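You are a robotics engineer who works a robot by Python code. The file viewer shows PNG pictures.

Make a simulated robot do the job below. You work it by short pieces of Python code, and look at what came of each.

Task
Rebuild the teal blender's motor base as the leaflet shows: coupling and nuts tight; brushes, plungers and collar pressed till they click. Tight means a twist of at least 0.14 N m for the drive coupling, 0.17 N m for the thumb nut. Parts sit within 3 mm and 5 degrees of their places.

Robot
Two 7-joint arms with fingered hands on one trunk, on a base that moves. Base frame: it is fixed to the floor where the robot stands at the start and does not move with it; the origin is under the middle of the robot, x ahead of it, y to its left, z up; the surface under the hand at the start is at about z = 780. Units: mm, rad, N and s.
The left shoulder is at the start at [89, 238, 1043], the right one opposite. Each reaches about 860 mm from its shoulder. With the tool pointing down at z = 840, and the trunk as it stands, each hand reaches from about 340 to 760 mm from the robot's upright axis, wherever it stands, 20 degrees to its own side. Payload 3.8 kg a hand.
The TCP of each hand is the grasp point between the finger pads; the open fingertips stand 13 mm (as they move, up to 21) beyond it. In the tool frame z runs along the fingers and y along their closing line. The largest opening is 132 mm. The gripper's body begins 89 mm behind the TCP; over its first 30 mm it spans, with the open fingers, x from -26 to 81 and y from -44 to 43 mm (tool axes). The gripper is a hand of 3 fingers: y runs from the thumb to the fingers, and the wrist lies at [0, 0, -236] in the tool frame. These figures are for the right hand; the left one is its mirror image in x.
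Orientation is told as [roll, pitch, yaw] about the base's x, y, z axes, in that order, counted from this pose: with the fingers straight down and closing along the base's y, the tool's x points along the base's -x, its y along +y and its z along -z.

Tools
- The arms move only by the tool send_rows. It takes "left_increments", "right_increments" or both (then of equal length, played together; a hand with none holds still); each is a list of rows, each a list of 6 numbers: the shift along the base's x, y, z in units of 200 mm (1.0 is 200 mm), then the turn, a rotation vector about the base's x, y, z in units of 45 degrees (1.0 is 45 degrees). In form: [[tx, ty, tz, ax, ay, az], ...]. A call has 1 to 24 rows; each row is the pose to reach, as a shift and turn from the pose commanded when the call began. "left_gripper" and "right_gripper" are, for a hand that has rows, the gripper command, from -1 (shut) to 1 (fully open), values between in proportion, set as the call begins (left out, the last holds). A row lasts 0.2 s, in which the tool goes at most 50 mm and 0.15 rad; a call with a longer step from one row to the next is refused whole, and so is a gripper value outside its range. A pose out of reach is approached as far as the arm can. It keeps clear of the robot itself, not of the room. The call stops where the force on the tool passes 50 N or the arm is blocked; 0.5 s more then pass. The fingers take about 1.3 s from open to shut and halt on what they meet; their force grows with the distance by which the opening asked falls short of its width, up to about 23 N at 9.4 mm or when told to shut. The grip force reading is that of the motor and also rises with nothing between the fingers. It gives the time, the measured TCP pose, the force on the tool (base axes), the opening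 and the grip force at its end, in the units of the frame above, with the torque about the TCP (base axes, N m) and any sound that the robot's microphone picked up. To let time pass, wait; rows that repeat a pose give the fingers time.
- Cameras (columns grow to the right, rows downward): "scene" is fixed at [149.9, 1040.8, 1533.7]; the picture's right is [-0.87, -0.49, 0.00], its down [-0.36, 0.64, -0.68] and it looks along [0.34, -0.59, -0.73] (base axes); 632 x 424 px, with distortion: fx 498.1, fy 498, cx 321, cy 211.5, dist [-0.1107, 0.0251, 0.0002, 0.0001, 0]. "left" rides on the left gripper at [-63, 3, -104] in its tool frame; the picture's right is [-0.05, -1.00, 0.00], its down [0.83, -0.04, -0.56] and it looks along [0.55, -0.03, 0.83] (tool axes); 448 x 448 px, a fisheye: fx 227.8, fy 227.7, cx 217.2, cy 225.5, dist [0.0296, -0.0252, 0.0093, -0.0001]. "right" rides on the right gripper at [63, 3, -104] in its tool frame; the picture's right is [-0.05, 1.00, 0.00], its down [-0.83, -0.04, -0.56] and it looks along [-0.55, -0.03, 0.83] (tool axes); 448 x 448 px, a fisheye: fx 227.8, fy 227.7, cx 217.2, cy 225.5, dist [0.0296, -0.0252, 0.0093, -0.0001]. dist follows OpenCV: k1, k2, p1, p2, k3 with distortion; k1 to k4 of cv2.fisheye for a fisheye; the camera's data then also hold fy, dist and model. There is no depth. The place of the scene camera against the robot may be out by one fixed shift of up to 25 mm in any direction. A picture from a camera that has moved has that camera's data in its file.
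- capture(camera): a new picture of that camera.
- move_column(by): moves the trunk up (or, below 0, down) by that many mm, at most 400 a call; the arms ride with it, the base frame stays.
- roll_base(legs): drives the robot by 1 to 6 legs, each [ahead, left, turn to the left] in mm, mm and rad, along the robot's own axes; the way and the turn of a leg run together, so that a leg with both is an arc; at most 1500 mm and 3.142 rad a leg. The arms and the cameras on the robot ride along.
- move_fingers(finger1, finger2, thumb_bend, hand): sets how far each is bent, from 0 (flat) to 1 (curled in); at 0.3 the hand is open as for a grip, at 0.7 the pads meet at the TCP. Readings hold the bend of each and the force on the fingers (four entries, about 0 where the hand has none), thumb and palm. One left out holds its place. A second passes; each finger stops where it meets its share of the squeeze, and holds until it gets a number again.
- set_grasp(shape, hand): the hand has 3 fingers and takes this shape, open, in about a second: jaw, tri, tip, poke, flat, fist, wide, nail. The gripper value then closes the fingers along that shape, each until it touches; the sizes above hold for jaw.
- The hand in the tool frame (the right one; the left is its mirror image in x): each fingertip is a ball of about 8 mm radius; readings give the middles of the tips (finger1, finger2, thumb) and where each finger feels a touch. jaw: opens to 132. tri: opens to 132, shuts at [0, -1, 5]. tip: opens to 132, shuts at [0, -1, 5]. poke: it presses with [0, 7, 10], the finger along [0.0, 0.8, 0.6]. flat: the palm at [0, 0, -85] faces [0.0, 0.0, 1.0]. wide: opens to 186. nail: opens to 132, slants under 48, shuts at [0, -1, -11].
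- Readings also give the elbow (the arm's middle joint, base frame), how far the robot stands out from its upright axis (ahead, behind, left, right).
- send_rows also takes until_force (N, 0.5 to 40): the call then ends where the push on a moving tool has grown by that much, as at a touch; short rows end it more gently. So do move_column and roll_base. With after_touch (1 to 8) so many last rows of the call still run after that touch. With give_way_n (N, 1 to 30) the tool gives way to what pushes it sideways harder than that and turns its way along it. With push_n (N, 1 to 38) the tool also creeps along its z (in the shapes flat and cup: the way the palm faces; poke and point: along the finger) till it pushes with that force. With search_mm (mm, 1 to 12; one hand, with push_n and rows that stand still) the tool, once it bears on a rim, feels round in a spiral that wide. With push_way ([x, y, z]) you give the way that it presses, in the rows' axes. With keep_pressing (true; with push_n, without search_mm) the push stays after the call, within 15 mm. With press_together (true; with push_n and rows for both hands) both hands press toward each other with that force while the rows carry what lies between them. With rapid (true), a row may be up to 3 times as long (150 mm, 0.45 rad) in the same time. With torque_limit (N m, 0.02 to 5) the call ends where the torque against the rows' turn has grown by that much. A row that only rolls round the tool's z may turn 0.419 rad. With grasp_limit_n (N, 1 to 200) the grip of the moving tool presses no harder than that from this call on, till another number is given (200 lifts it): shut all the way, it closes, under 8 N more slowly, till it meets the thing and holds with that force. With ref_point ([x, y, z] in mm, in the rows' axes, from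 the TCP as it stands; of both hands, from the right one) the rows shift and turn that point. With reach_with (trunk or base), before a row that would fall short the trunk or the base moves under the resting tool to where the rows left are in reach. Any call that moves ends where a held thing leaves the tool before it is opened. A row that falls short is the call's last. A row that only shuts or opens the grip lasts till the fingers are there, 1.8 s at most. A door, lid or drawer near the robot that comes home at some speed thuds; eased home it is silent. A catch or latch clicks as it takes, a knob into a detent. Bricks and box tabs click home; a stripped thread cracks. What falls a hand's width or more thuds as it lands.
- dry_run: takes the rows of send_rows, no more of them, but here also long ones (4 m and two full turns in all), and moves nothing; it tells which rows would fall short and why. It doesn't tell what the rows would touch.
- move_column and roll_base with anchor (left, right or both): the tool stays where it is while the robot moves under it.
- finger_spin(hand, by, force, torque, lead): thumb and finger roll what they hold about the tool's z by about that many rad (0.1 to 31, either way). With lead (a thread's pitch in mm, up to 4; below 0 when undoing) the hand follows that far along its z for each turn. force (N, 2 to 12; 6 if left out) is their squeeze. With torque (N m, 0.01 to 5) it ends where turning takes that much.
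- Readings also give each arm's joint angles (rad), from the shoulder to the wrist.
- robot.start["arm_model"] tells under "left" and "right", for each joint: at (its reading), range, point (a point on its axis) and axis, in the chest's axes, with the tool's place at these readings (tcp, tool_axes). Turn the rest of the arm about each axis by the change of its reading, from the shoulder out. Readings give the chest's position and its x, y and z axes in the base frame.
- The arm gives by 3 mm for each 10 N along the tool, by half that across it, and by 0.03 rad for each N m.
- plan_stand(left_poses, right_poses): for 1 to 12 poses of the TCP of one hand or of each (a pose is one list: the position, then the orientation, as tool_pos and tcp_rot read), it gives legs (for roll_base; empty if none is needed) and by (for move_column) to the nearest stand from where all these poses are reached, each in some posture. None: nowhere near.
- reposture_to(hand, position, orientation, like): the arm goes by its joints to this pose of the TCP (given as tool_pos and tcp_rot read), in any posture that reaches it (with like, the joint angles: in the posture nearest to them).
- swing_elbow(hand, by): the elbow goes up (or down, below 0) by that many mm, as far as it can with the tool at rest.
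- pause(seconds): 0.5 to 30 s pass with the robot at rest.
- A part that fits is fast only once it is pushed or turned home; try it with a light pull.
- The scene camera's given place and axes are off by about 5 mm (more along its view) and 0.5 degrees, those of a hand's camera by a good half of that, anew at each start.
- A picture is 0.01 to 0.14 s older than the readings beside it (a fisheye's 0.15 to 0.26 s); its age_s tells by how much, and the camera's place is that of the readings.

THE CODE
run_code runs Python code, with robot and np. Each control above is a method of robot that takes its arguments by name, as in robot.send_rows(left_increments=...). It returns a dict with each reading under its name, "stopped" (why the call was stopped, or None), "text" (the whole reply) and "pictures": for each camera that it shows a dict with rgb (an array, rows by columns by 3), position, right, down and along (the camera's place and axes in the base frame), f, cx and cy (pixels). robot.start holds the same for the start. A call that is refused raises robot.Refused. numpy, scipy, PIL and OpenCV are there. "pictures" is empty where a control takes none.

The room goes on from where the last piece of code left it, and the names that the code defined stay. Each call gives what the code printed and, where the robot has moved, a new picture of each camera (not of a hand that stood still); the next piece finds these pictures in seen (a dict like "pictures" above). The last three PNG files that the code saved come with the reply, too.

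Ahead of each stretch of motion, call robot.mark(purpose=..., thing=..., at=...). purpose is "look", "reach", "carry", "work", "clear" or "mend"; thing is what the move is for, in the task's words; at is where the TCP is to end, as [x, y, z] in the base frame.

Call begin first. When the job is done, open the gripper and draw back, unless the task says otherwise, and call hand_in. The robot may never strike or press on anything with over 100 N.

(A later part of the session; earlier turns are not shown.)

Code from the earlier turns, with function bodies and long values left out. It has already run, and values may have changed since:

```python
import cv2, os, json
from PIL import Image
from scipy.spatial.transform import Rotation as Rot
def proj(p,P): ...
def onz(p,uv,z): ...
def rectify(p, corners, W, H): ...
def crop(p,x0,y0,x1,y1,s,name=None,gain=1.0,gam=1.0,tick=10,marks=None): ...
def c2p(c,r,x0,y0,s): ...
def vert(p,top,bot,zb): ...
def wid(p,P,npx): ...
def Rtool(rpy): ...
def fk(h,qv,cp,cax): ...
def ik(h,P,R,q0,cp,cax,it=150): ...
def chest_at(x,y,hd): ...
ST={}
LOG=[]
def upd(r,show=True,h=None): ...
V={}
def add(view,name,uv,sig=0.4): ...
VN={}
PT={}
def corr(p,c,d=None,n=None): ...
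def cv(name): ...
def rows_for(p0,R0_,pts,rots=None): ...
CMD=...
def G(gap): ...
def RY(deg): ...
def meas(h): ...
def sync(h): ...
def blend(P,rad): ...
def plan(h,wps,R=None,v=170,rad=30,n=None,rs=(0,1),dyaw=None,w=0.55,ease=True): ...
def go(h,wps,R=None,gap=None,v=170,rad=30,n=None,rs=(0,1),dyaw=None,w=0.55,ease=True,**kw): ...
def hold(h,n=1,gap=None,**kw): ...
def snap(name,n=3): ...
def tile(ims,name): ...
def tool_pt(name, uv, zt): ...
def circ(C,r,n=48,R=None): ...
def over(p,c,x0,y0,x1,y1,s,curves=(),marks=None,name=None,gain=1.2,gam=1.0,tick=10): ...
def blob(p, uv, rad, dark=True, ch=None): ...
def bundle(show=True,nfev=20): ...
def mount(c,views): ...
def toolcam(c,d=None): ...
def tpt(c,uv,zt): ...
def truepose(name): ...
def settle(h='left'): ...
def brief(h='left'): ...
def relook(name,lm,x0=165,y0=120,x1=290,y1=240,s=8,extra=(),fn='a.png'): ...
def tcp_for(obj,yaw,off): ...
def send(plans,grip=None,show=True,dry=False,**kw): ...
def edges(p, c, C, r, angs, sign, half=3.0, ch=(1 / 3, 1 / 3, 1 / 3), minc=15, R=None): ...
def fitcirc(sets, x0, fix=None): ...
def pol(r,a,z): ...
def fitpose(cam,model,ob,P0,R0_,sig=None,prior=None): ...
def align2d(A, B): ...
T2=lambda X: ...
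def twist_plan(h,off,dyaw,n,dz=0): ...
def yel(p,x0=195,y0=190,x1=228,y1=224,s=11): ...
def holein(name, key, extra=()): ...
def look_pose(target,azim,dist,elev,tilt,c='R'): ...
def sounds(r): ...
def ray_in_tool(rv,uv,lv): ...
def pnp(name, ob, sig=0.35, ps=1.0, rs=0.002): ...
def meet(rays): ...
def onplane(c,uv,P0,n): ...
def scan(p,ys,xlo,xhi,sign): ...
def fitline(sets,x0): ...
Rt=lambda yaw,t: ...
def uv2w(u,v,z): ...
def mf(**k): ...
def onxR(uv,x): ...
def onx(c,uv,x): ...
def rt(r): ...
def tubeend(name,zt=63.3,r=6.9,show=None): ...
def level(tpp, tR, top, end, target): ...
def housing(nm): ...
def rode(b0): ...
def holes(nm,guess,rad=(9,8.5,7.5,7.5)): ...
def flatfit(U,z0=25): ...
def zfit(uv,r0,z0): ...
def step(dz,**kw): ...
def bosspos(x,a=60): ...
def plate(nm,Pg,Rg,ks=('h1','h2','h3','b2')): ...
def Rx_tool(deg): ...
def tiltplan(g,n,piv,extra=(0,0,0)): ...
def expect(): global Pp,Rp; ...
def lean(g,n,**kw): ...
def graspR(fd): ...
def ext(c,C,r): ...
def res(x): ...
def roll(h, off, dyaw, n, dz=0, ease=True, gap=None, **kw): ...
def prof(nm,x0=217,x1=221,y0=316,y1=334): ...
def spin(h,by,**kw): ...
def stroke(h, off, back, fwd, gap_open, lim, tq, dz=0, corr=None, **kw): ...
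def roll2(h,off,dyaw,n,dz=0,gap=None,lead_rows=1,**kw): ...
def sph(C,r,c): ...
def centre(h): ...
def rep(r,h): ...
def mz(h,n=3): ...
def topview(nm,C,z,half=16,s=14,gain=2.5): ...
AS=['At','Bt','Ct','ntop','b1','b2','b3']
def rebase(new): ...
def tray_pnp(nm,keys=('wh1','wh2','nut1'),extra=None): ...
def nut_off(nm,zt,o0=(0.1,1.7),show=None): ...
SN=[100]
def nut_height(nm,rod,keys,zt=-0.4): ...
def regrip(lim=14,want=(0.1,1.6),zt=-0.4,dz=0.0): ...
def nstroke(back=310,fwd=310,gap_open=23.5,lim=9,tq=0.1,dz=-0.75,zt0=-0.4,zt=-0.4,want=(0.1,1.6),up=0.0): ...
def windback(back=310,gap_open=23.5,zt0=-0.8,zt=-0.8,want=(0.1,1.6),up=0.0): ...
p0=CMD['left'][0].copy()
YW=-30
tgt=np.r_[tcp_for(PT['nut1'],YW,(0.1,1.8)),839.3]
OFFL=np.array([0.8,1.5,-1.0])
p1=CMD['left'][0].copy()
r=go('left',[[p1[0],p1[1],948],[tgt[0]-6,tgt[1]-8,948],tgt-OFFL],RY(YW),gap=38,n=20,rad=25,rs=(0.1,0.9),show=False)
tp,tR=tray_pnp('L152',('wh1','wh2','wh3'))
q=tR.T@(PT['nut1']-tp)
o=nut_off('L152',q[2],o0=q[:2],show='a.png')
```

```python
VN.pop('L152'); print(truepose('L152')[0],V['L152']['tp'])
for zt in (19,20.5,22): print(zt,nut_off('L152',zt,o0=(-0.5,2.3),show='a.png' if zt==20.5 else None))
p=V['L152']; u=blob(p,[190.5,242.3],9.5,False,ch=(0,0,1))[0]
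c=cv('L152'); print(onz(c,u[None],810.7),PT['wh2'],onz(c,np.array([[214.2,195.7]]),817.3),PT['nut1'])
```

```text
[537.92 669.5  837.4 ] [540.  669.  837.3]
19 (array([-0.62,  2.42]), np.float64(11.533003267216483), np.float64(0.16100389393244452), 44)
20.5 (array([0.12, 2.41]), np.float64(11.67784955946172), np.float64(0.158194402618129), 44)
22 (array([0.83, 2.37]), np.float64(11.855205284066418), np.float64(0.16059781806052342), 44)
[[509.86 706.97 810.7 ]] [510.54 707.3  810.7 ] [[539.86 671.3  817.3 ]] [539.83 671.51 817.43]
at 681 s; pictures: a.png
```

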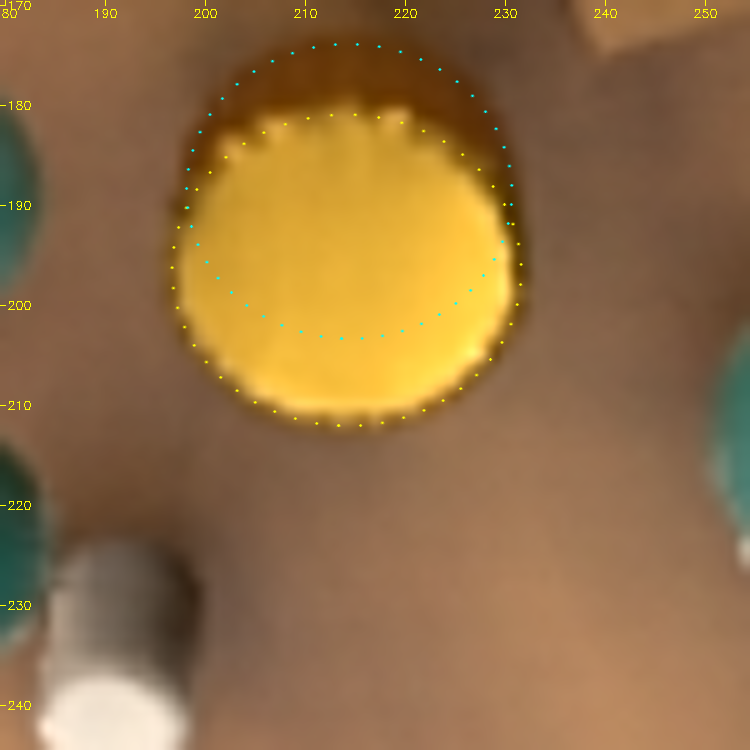

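```python
d=CMD['left'][1]@np.array([-0.2,0.7,0])+[0,0,-20.0]
r=go('left',[CMD['left'][0]+d],n=4,show=False); print(r['left_wrist_force'],r['left_finger forces'])
r=hold('left',2,gap=0,grasp_limit_n=9,show=False); rep(r,'left'); print(r['left_fingertips'])
snap('L153',2); o=nut_off('L153',-0.4); print(o)
if r['left_finger_gap']>12 and o[2]<0.4:
    p0=CMD['left'][0].copy(); OFFL=np.array([0.0,1.8,-1.5]); tgt=np.r_[tcp_for(PT['At'],90,(0.1,1.9)),946]
    robot.mark(purpose='carry',thing='thumb nut',at=tgt.tolist())
    r=go('left',[[p0[0],p0[1],935],[490,580,958],tgt-OFFL],RY(90),n=23,rad=35,rs=(0.15,1),show=False); rep(r,'left')
    settle(); snap('L154',4); snap('R92',4); p=V['L154']; cl=cv('L154')
    over(p,cl,90,60,290,260,5,marks=np.array([PT[k] for k in AS]),name='a.png',gain=1.3)
    crop(V['R92'],170,295,285,378,8,gain=1.6,name='b.png')
```

```text
[-0.1, 0.2, 1.6] [0.1, 0.0, 0.1, 0.0, 0.1, 0.0]
t 683.6 done 0 p [539.6, 670.7, 817.8] F [0.9, -1.0, 0.3] M [-0.02, -0.02, 0.01] ff [4.2, 2.8, 0.0, 0.0, 6.9, 0.0] ctr [-0.5  2.7] R 17.8 j [1.581, -1.552] stop None []
[[-12.0, 16.4, 5.9], [11.8, 15.6, 5.4], [0.4, -15.1, 4.3]]
(array([-0.35,  2.22]), np.float64(11.880407316069531), np.float64(0.2001984343783194), 44)
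t 688.7 done 0 p [449.8, 499.9, 945.6] F [-0.5, -0.5, 0.2] M [0.01, 0.01, 0.0] ff [4.7, 4.2, 0.0, 0.1, 8.6, 0.1] ctr [-0.7  2.7] R 17.8 j [1.838, 1.223] stop None []
at 689 s; pictures: scene, left, a.png, b.png
```

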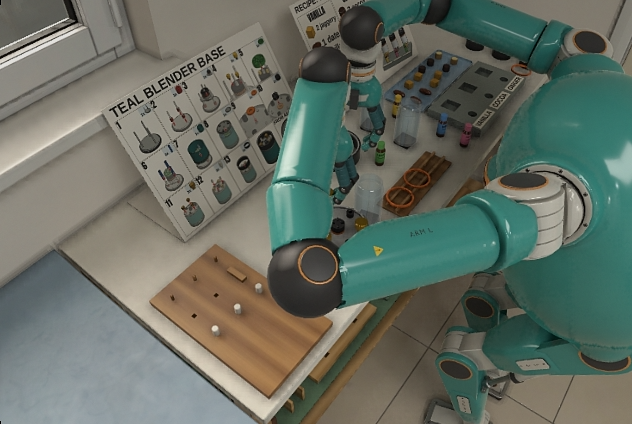

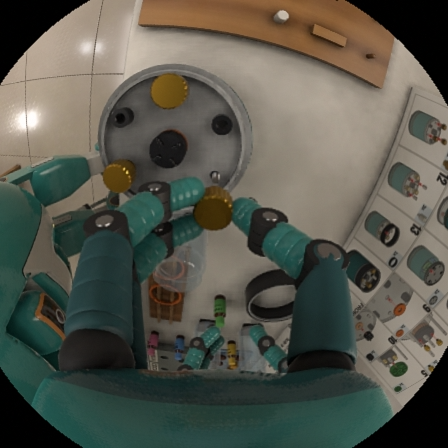

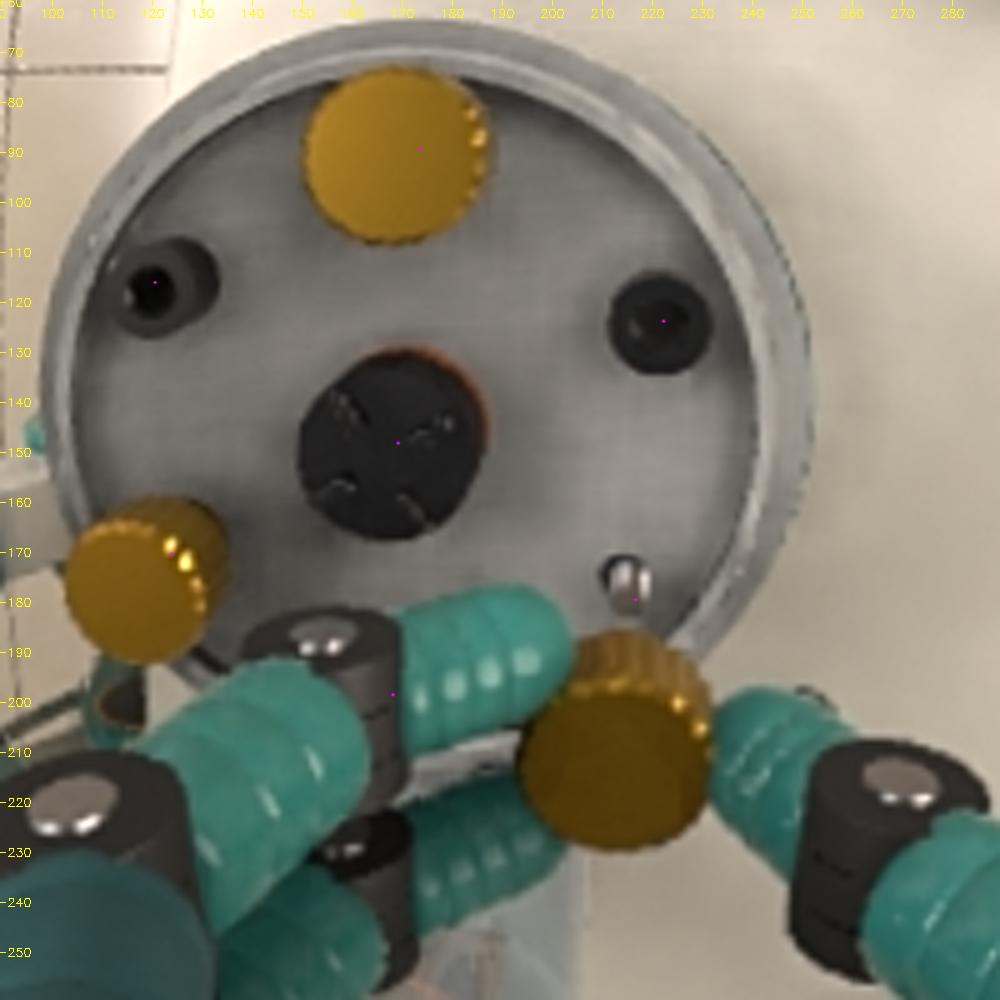

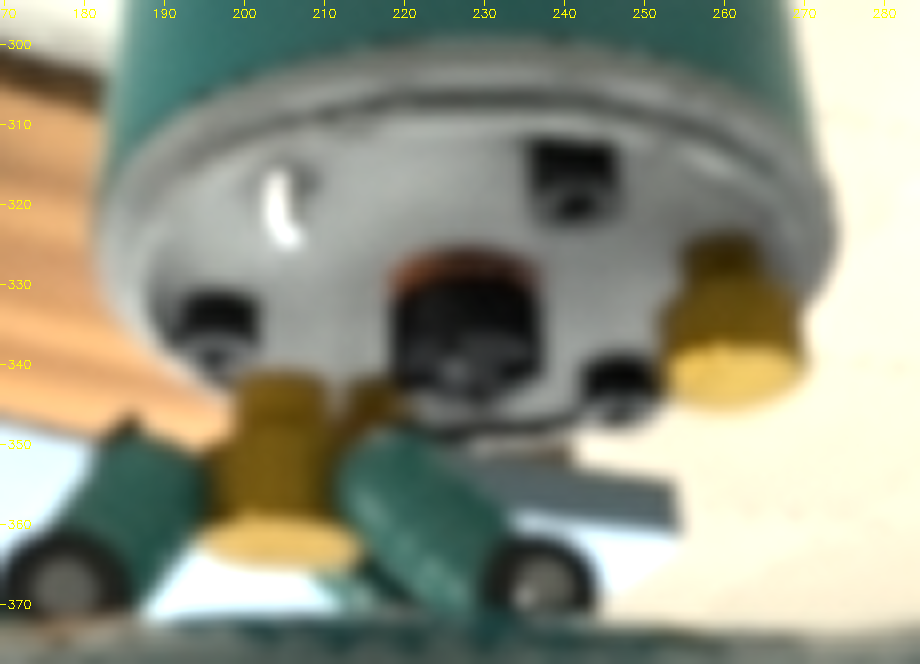

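```python
p=V['L154']; cl=cv('L154')
unb=blob(p,[168.8,91.0],22,False,ch=(0.5,0.5,-1))[0]
tp,tR=tray_pnp('L154',('wh1','b1','b2'),extra={'nB':unb}); cl=cv('L154'); print(tp)
A=onz(cl,np.array([[215.4,179.2]]),897.6)[0]; print(A,PT['At'])
for zt in(0.5,-0.4,-1.5): print(zt,nut_off('L154',zt,o0=(-0.4,2.4)))
ZT=0.2; o=nut_off('L154',ZT,o0=(-0.4,2.4))[0]; NB=np.r_[o,ZT+23]; w=tp+tR@NB; print(w,A-w)
PT['At']=A; PT['nC']=np.r_[PT['Ct'][:2],911]
pnp('R92',{'b1':[196.2,338.8],'b2':[246.9,345.3],'nC':[261.0,341.7],'At':[205.0,324.0]},sig=0.6,ps=6); cr=cv('R92')
c1=over(V['R92'],cr,182,315,227,368,14,curves=[circ(w,6,24),circ(w+[0,0,11],11,24),circ(w+[0,0,23],11,24)],marks=np.array([PT[k] for k in AS]),gain=1.6)
c2=over(p,toolcam('L'),186,168,239,240,742/72,curves=[circ(np.r_[o,ZT],11),circ(np.r_[o,ZT+12],11),circ(NB,6),circ(tR.T@(A-tp),2.75,12)],gain=1.4)
Image.fromarray(np.hstack([c1[:740],c2[:740]])).save('a.png')
```

```text
{'wh1': [282.6, 14.6], 'b1': [222.6, 123.6], 'b2': [120.0, 117.8], 'nB': [168.6, 90.5]}
L154 pnp [ 0.1   0.38 -0.76] [-0.03 -0.05 -0.19] [ 0.6  0.5 -0.7  0.7 -0.1 -0.8  0.1 -0.2]
[449.18 500.79 945.04]
[446.96 501.27 897.6 ] [447.87 500.51 897.6 ]
0.5 (array([-0.01,  2.9 ]), np.float64(11.079327797444765), np.float64(0.10336928719797811), 44)
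-0.4 (array([-0.56,  2.92]), np.float64(10.985129876259212), np.float64(0.10209954935826371), 44)
-1.5 (array([-1.2 ,  2.92]), np.float64(10.860575771095512), np.float64(0.09075002908164365), 44)
[446.15 500.72 921.86] [  0.81   0.55 -24.26]
R92 pnp [-2.58  4.45 -0.11] [ 0.02  0.01 -0.01] [ 0.3  0.2 -0.4  1.4 -0.2 -0.4  0.3 -0.6]
at 689 s; pictures: a.png
```

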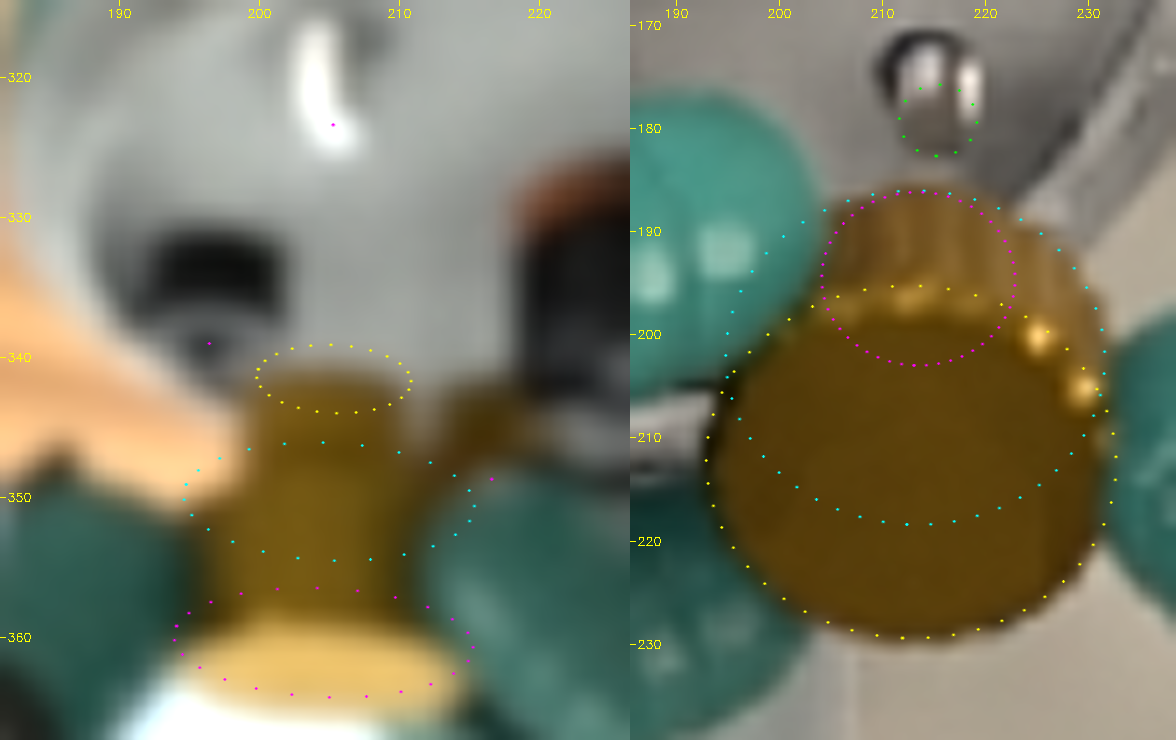

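```python
for kk,uv in [('b1',[222.6,123.6]),('b2',[120.0,117.8])]: PT[kk]=onz(cl,np.array([uv]),898.4)[0]
PT['nB']=onz(cl,unb[None],911)[0]
ZT=-0.7; NB=np.array([-0.7,2.7,ZT+23]); w=tp+tR@NB; d=A+[0,0,2.5]-w; print(d)
r=go('left',[CMD['left'][0]+d],n=4,show=False); settle(); snap('L155',4); snap('R93',5); VN['R93']=VN['R92']
p=V['L155']; cl=cv('L155'); unb=blob(p,proj(cl,PT['nB'][None])[0],25,False,ch=(0.5,0.5,-1))[0]
tp,tR=tray_pnp('L155',('wh1','b1','b2'),extra={'nB':unb}); w=tp+tR@NB; print(tp,w,A-w)
a=over(p,cv('L155'),90,80,260,240,5,curves=[circ(w,6,24),circ(w+[0,0,11],11,24),circ(w+[0,0,23],11,24)],marks=np.array([PT[k] for k in AS+['nB']]),gain=1.4)
b=over(V['R93'],cv('R93'),182,305,227,358,800/53,curves=[circ(w,6,24),circ(w+[0,0,23],11,24)],marks=np.array([PT[k] for k in AS]),gain=1.6)
Image.fromarray(np.hstack([a,b[:800]])).save('a.png')
```

```text
[  0.61   0.04 -22.65]
{'wh1': [288.9, 8.1], 'b1': [222.3, 129.3], 'b2': [105.4, 123.8], 'nB': [159.1, 91.4]}
L155 pnp [ 0.49 -0.12  0.56] [-0.05 -0.03 -0.09] [ 0.2  0.6  0.2  0.2  0.  -0.4 -0.4 -0.1]
[449.58 500.72 922.81] [446.75 501.15 900.52] [ 0.22  0.12 -2.92]
at 691 s; pictures: scene, left, a.png
```

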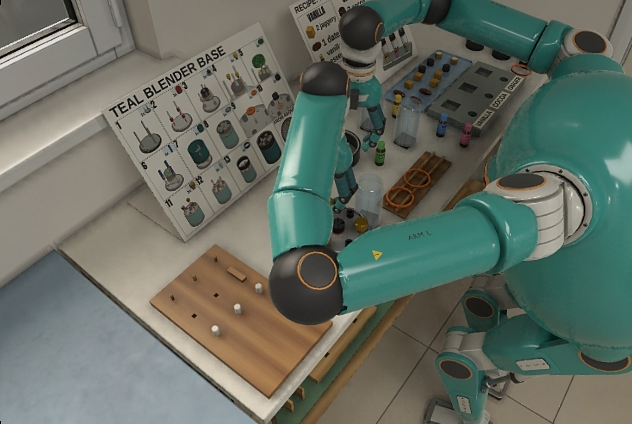

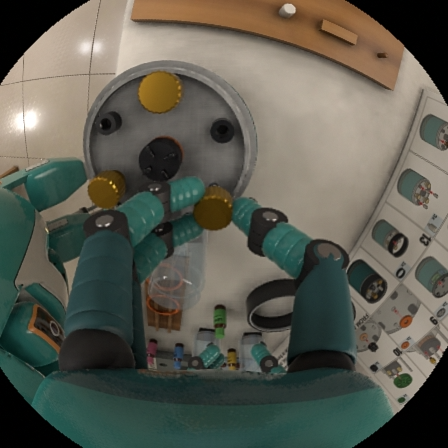

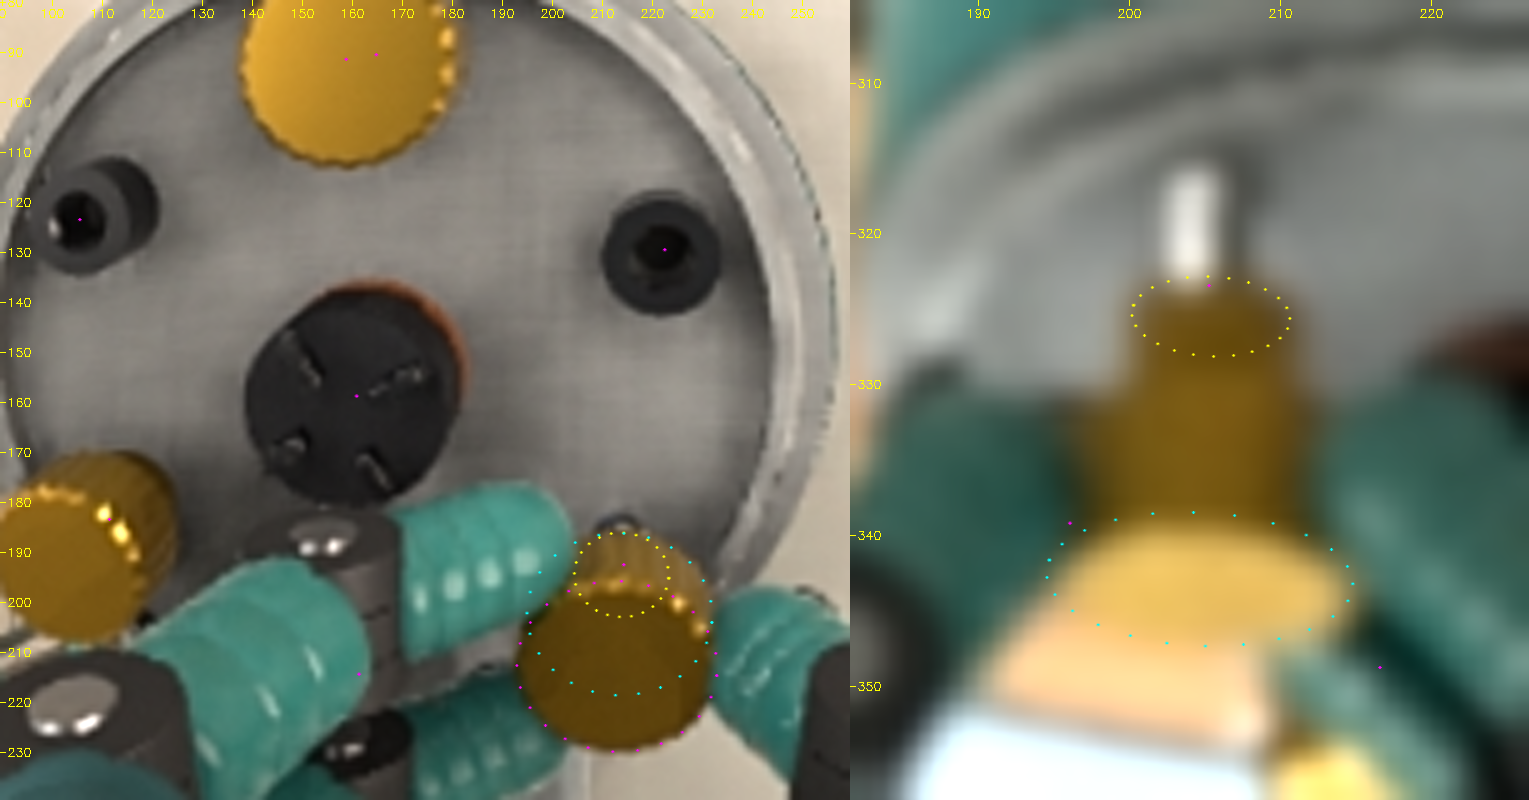

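```python
z0=CMD['left'][0][2]
r=go('left',[CMD['left'][0]+[0.2,0.1,-9.0]],n=6,ease=False,until_force=3,show=False); rep(r,'left'); dzz=z0-CMD['left'][0][2]; rng=r["left joints allow a turn about the tool's z of"]; print(dzz,rng)
snap('L156',3); o=nut_off('L156',ZT,o0=(-0.5,2.7),show='a.png'); print(o)
if dzz>7.5 and o[2]<0.3:
    robot.mark(purpose='work',thing='thumb nut',at=[448,501,911])
    a1=float(np.degrees(rng[0])-15)
    r=roll2('left',o[0],-a1,14,push_n=3,torque_limit=0.12); rep(r,'left')
    if not r['stopped']:
        for i in range(2):
            r=nstroke(zt0=-1.2 if i==0 else -0.6,zt=-0.6)
            if r is None or r['stopped']: break
snap('L157',3); snap('R94',5)
Image.fromarray(np.hstack([crop(V[n],175,295,285,378,6,gain=1.6) for n in ['R93','R94']])).save('b.png')
```

```text
t 692.8 done 0 p [451.4, 499.5, 914.2] F [-1.7, -2.4, 0.4] M [0.03, 0.0, 0.03] ff [5.5, 5.2, 0.0, 0.0, 8.3, 0.0] ctr [0.2 2.4] R 17.5 j [1.777, 1.213] stop stopped in row 6 (left hand): the force on the tool changed by as much as was asked; the commanded pose now lies on the row's line, as far along as the tool got []
9.0 [4.189, -1.745]
(array([-0.46,  2.94]), np.float64(11.093530148688373), np.float64(0.07112236627087487), 44)
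t 696.0 done -225 p [445.9, 501.9, 913.6] F [0.0, -3.7, 3.3] M [-0.04, -0.06, -0.02] ff [7.1, 5.7, 0.0, 0.0, 8.5, 0.0] ctr [0.2 2.4] R 17.5 j [1.991, -2.655] stop None []
  held [-0.6  3.6] shift [ 0.9 -2.5  0.8] open [0.2 2.4] r 11.2 e 0.10 gap 23.7 ff [0.0, 0.0, 0.0, 0.0, 0.0, 0.0]
t 704.4 done -310 p [448.1, 499.5, 911.9] F [0.5, 0.0, -0.1] M [0.0, 0.0, -0.01] ff [3.7, 2.9, 0.0, 0.1, 6.0, 0.1] ctr [0.2 1.6] R 18.3 j [1.81, -2.677] stop None []
  held [-0.4  2.3] shift [ 0.2 -0.9  0. ] open [0.6 0.7] r 11.3 e 0.09 gap 23.2 ff [0.1, 0.1, 0.1, 0.0, 0.0, 0.1]
t 713.2 done -310 p [448.1, 498.8, 911.2] F [-1.8, 2.1, -1.1] M [0.04, 0.07, 0.01] ff [4.0, 4.2, 0.1, 0.1, 9.5, 0.1] ctr [0.3 0.8] R 17.7 j [1.813, -2.677] stop None []
at 713 s; pictures: scene, left, a.png, b.png
```

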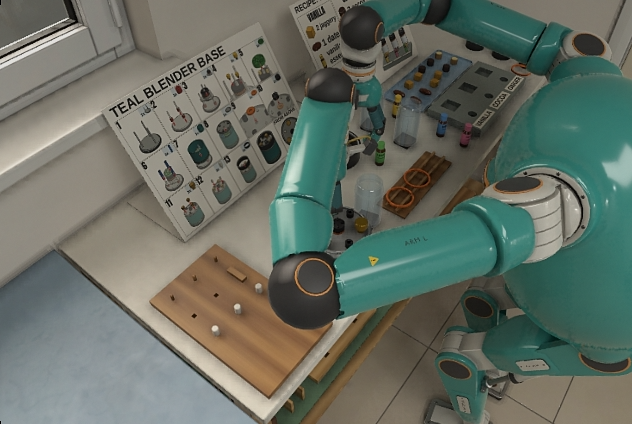

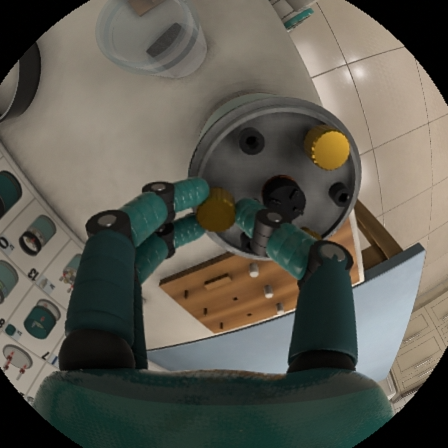

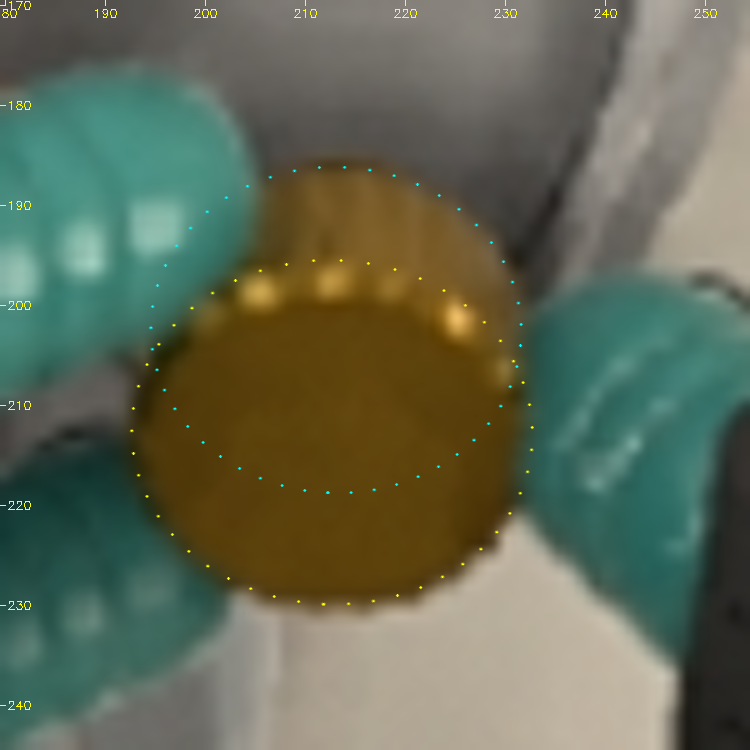

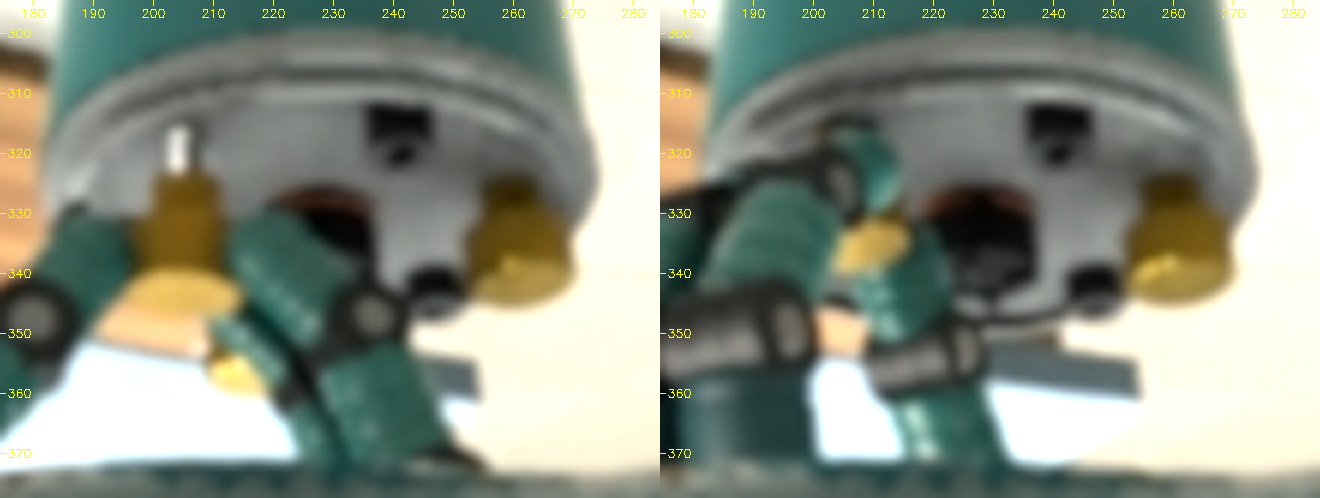

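```python
ok=True
for i in range(2):
    r=nstroke(zt0=-0.4,zt=-0.4,dz=-0.85)
    if r is None or r['stopped']: ok=False; break
if ok:
    o=windback(zt0=-0.4,zt=-0.4)
    if o is not None:
        r=roll2('left',o,-230,21,gap=0,lead_rows=3,grasp_limit_n=19,push_n=4,torque_limit=0.17); rep(r,'left'); print(r['left_grip_force'],r['left_touch'])
snap('L158',3); snap('R95',5); print(nut_off('L158',-0.8,o0=centre('left')[0],show='a.png'))
Image.fromarray(np.hstack([crop(V[n],175,295,285,378,6,gain=1.6) for n in ['R94','R95']])).save('b.png')
```

```text
held [0.4 1.3] shift [-0.3  0.7  0. ] open [0.5 1.8] r 11.4 e 0.08 gap 24.8 ff [0.0, 0.0, 0.0, 0.0, 0.1, 0.0]
t 721.7 done -310 p [448.7, 498.9, 911.3] F [2.7, 1.7, -0.7] M [-0.02, -0.05, 0.03] ff [4.9, 4.7, 0.1, 0.1, 6.6, 0.1] ctr [-0.8  0.4] R 17.5 j [1.808, -2.681] stop None []
  held [-1.2  1.9] shift [-0.4 -0.9  0. ] open [2.1 0.7] r 11.3 e 0.09 gap 23.2 ff [0.0, 0.0, 0.0, 0.0, 0.0, 0.0]
t 730.2 done -310 p [450.4, 497.9, 909.0] F [1.9, 2.0, 0.2] M [0.01, -0.01, 0.04] ff [3.8, 6.3, 0.1, 0.0, 8.8, 0.0] ctr [0.8 0.7] R 18.0 j [1.813, -2.676] stop None []
  held [1.4 1.7] shift [1.3 1.1 0. ] open [0.7 0.7] r 11.4 e 0.09 gap 25.1 ff [0.1, 0.0, 0.0, 0.0, 0.0, 0.0]
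t 738.3 done -109 p [453.0, 497.1, 908.0] F [-1.7, -1.1, 1.1] M [0.02, 0.04, 0.07] ff [10.2, 11.1, 0.1, 0.1, 16.3, 0.0] ctr [-0.3  1.5] R 17.5 j [1.719, 0.787] stop stopped in row 14 (left hand): the torque grew by the amount asked; the commanded pose is now the measured one []
19.3 [[-8.1, 9.8, 5.2], [6.8, 7.7, 4.1], [-1.4, -10.7, 3.6]]
(array([-0.89,  1.45]), np.float64(11.438697250578967), np.float64(0.11490271801316165), 44)
at 738 s; pictures: scene, left, a.png, b.png
```

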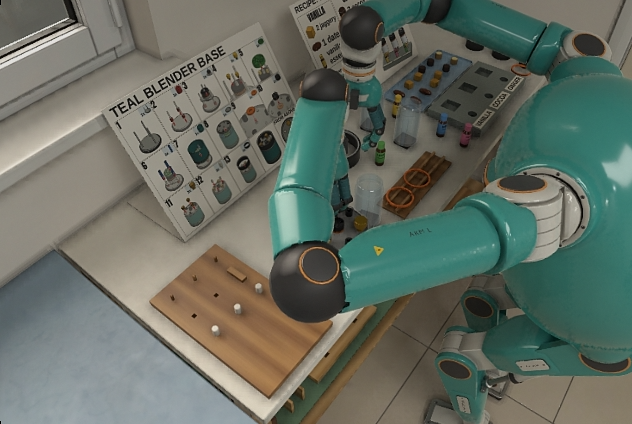

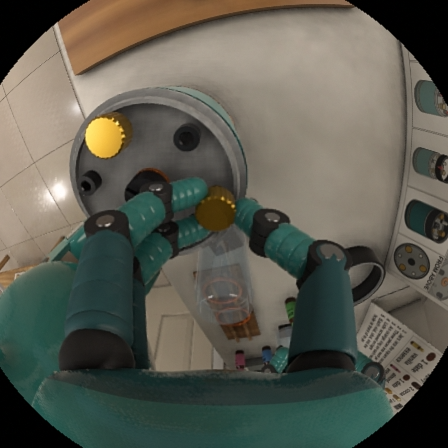

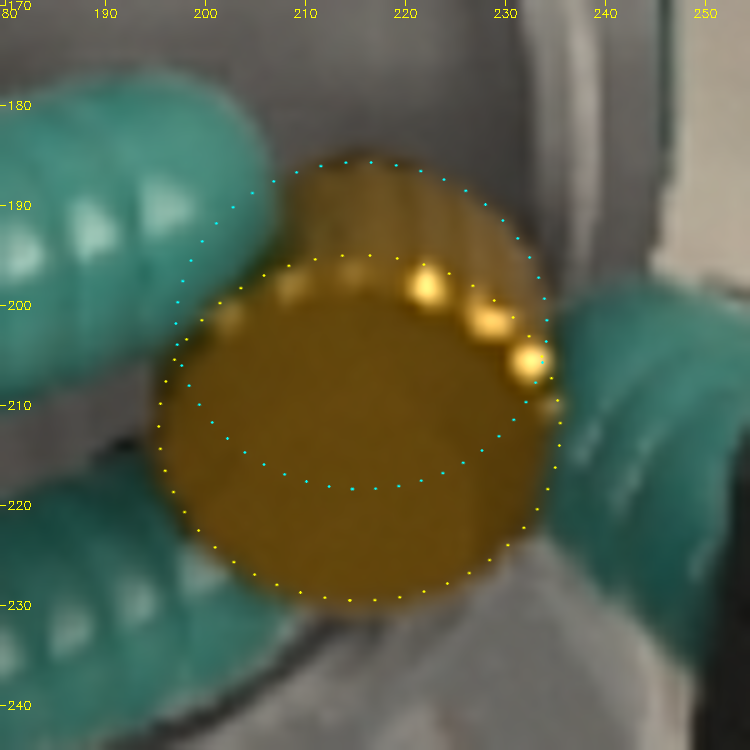

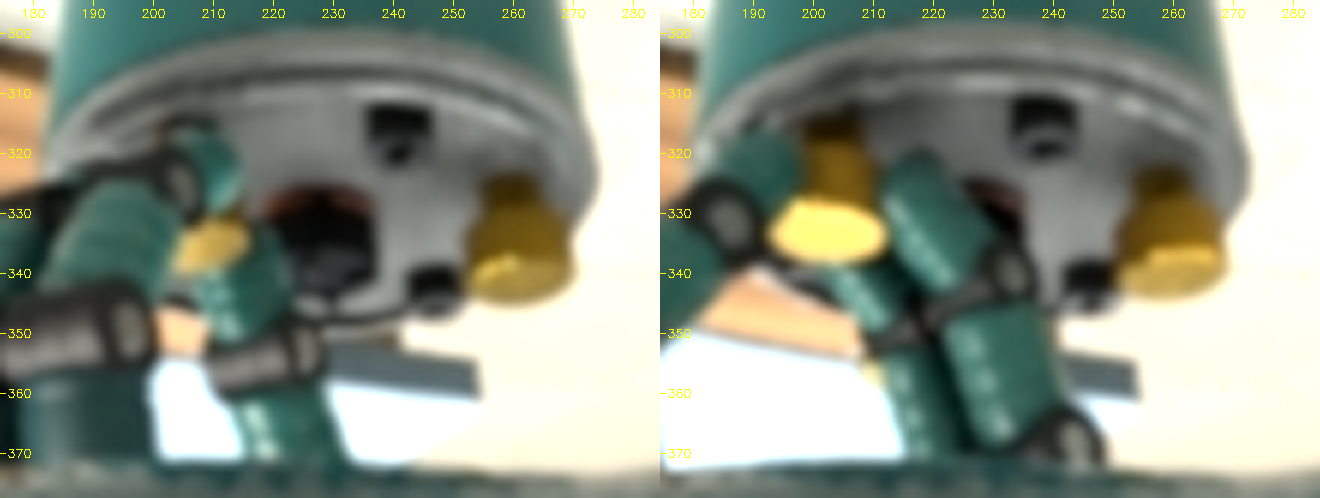

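```python
o=np.array([-0.8,1.5])
r=roll2('left',o,-16,8,gap=0,lead_rows=1,grasp_limit_n=200,push_n=5,torque_limit=0.27); rep(r,'left'); print(r['left_grip_force'],r['left_touch'])
print(mz('left',2),ST['left_mean force'],ST['left_fingertips'],ST['left_finger forces'],ST['left_moment'])
snap('L159',3); snap('R96',5)
Image.fromarray(np.hstack([crop(V['L158'],180,170,255,245,8,gain=1.2),crop(V['L159'],180,170,255,245,8,gain=1.2)])).save('a.png')
Image.fromarray(np.hstack([crop(V[n],175,295,285,378,6,gain=1.6) for n in ['R95','R96']])).save('b.png')
```

```text
t 742.0 done -16 p [451.9, 496.3, 908.3] F [-0.9, -1.5, 4.7] M [0.0, -0.03, 0.29] ff [12.8, 16.7, 0.0, 0.0, 21.8, 0.1] ctr [-2.2  0.8] R 16.9 j [1.735, 0.522] stop None []
23.0 [[-8.8, 10.3, 4.9], [6.6, 7.4, 3.7], [0.3, -10.0, 4.5]]
[0.26, 0.28] [0.31, -2.48, 4.78] [[-12.0, 14.5, 5.3], [11.4, 10.8, 3.4], [-0.1, -16.0, 5.1]] [12.7, 16.4, 0.0, 0.0, 22.1, 0.1] [0.01, -0.01, 0.28]
at 743 s; pictures: scene, left, a.png, b.png
```

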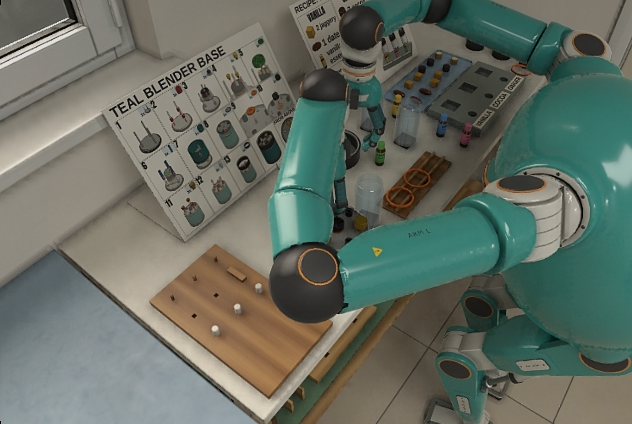

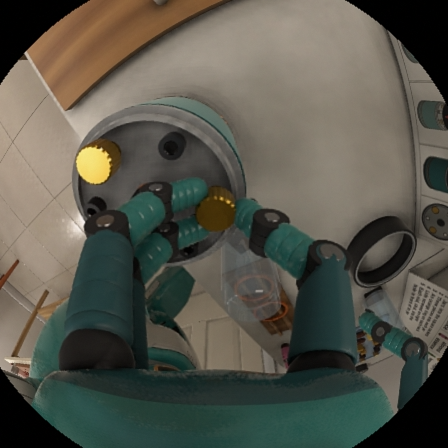

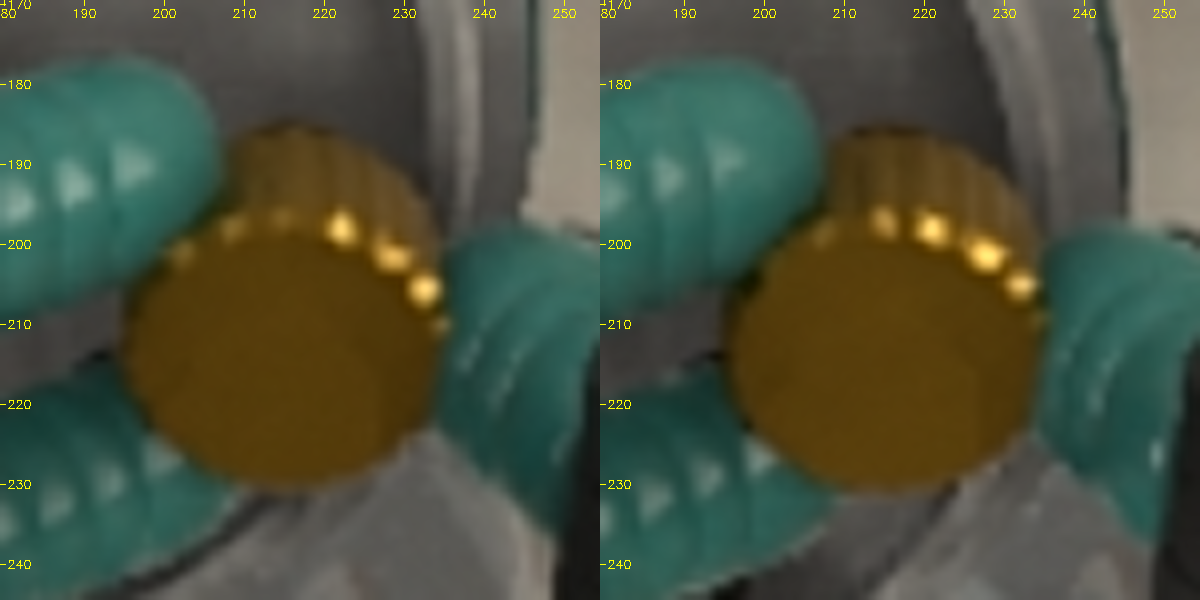

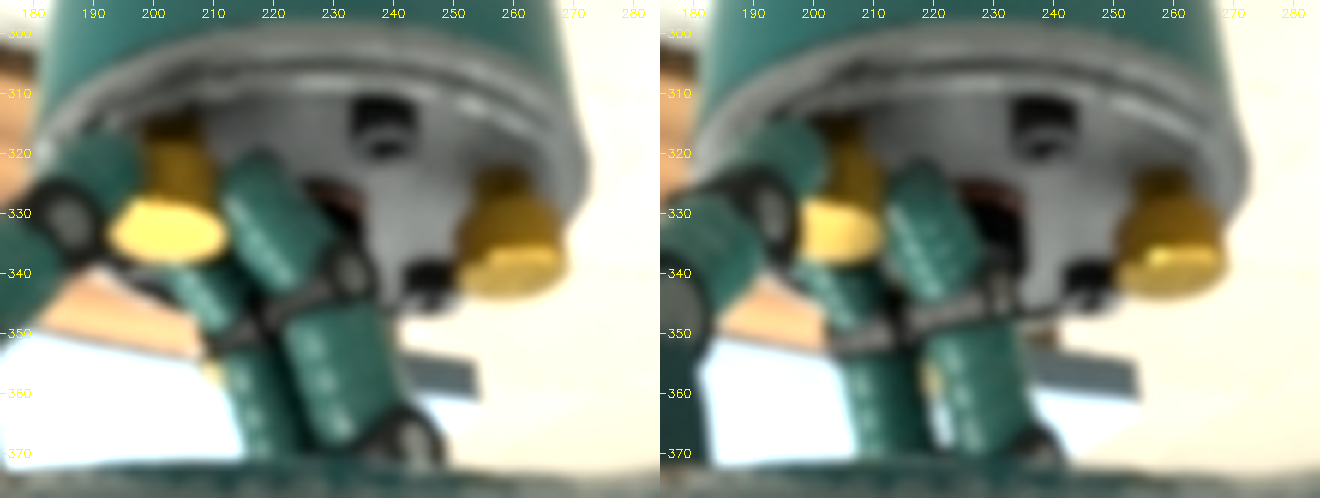

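```python
ims=[]
for nm,uv,zz in [('L145',[270.0,162.5],904.3),('L146',[275.2,175.8],904.3),('L147',[279.0,181.5],904.3)]:
    C=onz(cv(nm),np.array([uv]),zz)[0]; im=topview(nm,C,zz,half=15,s=16).copy()
    for a in (0,90,180,270): cv2.line(im,(240,240),(int(240+230*np.cos(np.radians(a+25))),int(240-230*np.sin(np.radians(a+25)))),(255,0,255),1)
    ims.append(im); print(C)
Image.fromarray(np.hstack(ims)).save('a.png')
ims=[]
for nm,uv in [('R68',[219.5,218.5]),('R71',[218.9,216.7]),('R73',[217.8,213.0]),('R74',[216.3,210.0])]:
    C=onz(cv(nm),np.array([uv]),903.0)[0]; im=topview(nm,C,903.0,half=15,s=12).copy()
    for a in (0,90,180,270): cv2.line(im,(180,180),(int(180+170*np.cos(np.radians(a+40))),int(180-170*np.sin(np.radians(a+40)))),(255,0,255),1)
    ims.append(im)
Image.fromarray(np.hstack(ims)).save('b.png')
```

```text
[412.85 524.64 904.3 ]
[412.95 524.46 904.3 ]
[413.21 524.4  904.3 ]
at 743 s; pictures: a.png, b.png
```

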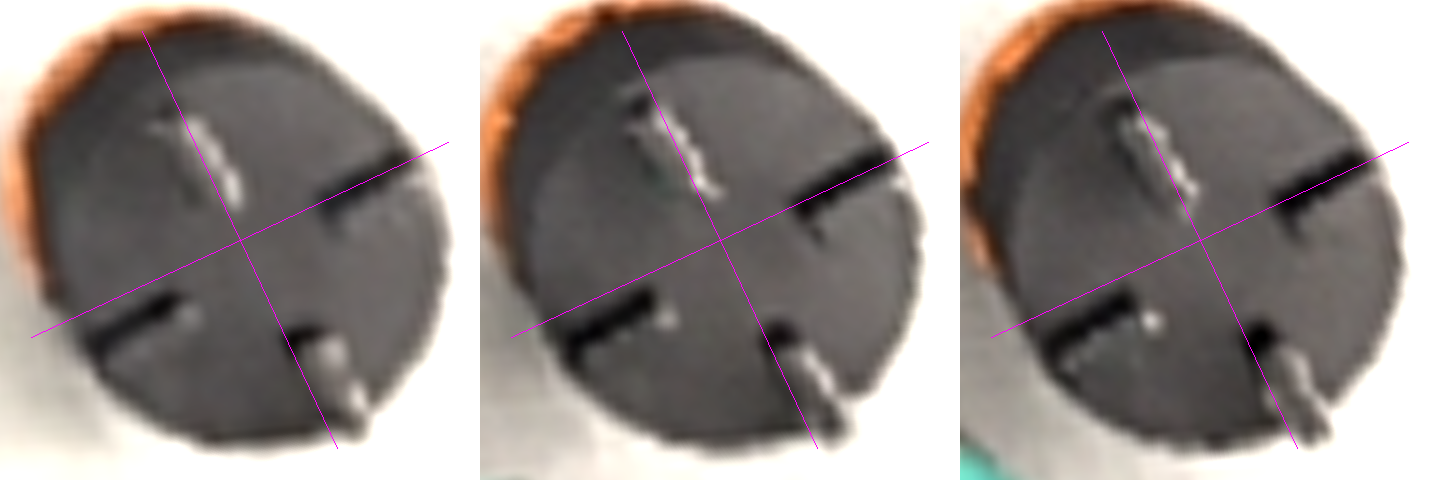

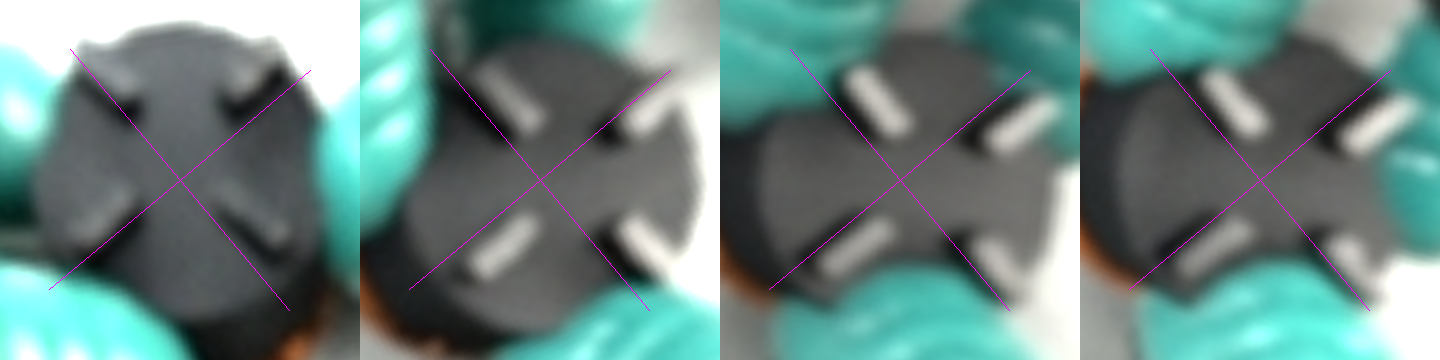

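```python
robot.mark(purpose='clear',thing='thumb nut',at=[451,497,948])
p0=CMD['left'][0].copy(); print(p0,np.degrees(np.arctan2(-CMD['left'][1][1,0],-CMD['left'][1][0,0])))
P,RV=plan('left',[[p0[0],p0[1],950]],None,n=5); P=np.r_[[p0+[0,0,0.7],p0+[0,0,1.4]],P+[0,0,0.0]]; P[2,2]=max(P[2,2],p0[2]+3); RV=np.zeros((7,3))
r=send({'left':(P,RV)},{'left':G(26)},show=False); print(sounds(r),r['left_finger forces'],r['left_wrist_force'])
snap('L160',4); snap('R97',5)
YW=83; tgt=np.r_[tcp_for(PT['wh1'],YW,(0.2,4.0)),831]; OFFL=np.array([0.3,1.5,-1.5])
robot.mark(purpose='reach',thing='white plunger',at=tgt.tolist())
r=go('left',[[tgt[0]-4,tgt[1]-8,945],tgt-OFFL],RY(YW),n=14,rad=40,rs=(0,0.85),show=False); brief('left')
settle(); snap('L161',3); p=V['L161']; c=cv('L161')
a=over(p,c,180,160,260,240,9,curves=[circ(PT['wh1'],6.3,24),circ(np.r_[PT['wh1'][:2],794.3],6.3,24)],gain=1.2)
b=over(V['L160'],cv('L160'),80,70,260,250,4,marks=np.array([PT[k] for k in AS]),gain=1.3)
Image.fromarray(np.hstack([a,b])).save('a.png'); crop(V['R97'],170,290,285,378,8,gain=1.6,name='b.png');
```

```text
[451.67 497.07 908.3 ] 49.9558713823025
[] [0.0, 0.0, 0.0, 0.0, 0.0, 0.0] [0.7, 0.1, -0.2]
  left [508.4, 651.4, 829.1] cmd [507.32 650.74 832.5 ] F [0.3, 0.0, 0.8] gap 27.2 ff [0.0, 0.1, 0.0, 0.1, 0.0, 0.0] stop None t 748.9
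at 749 s; pictures: scene, left, a.png, b.png
```

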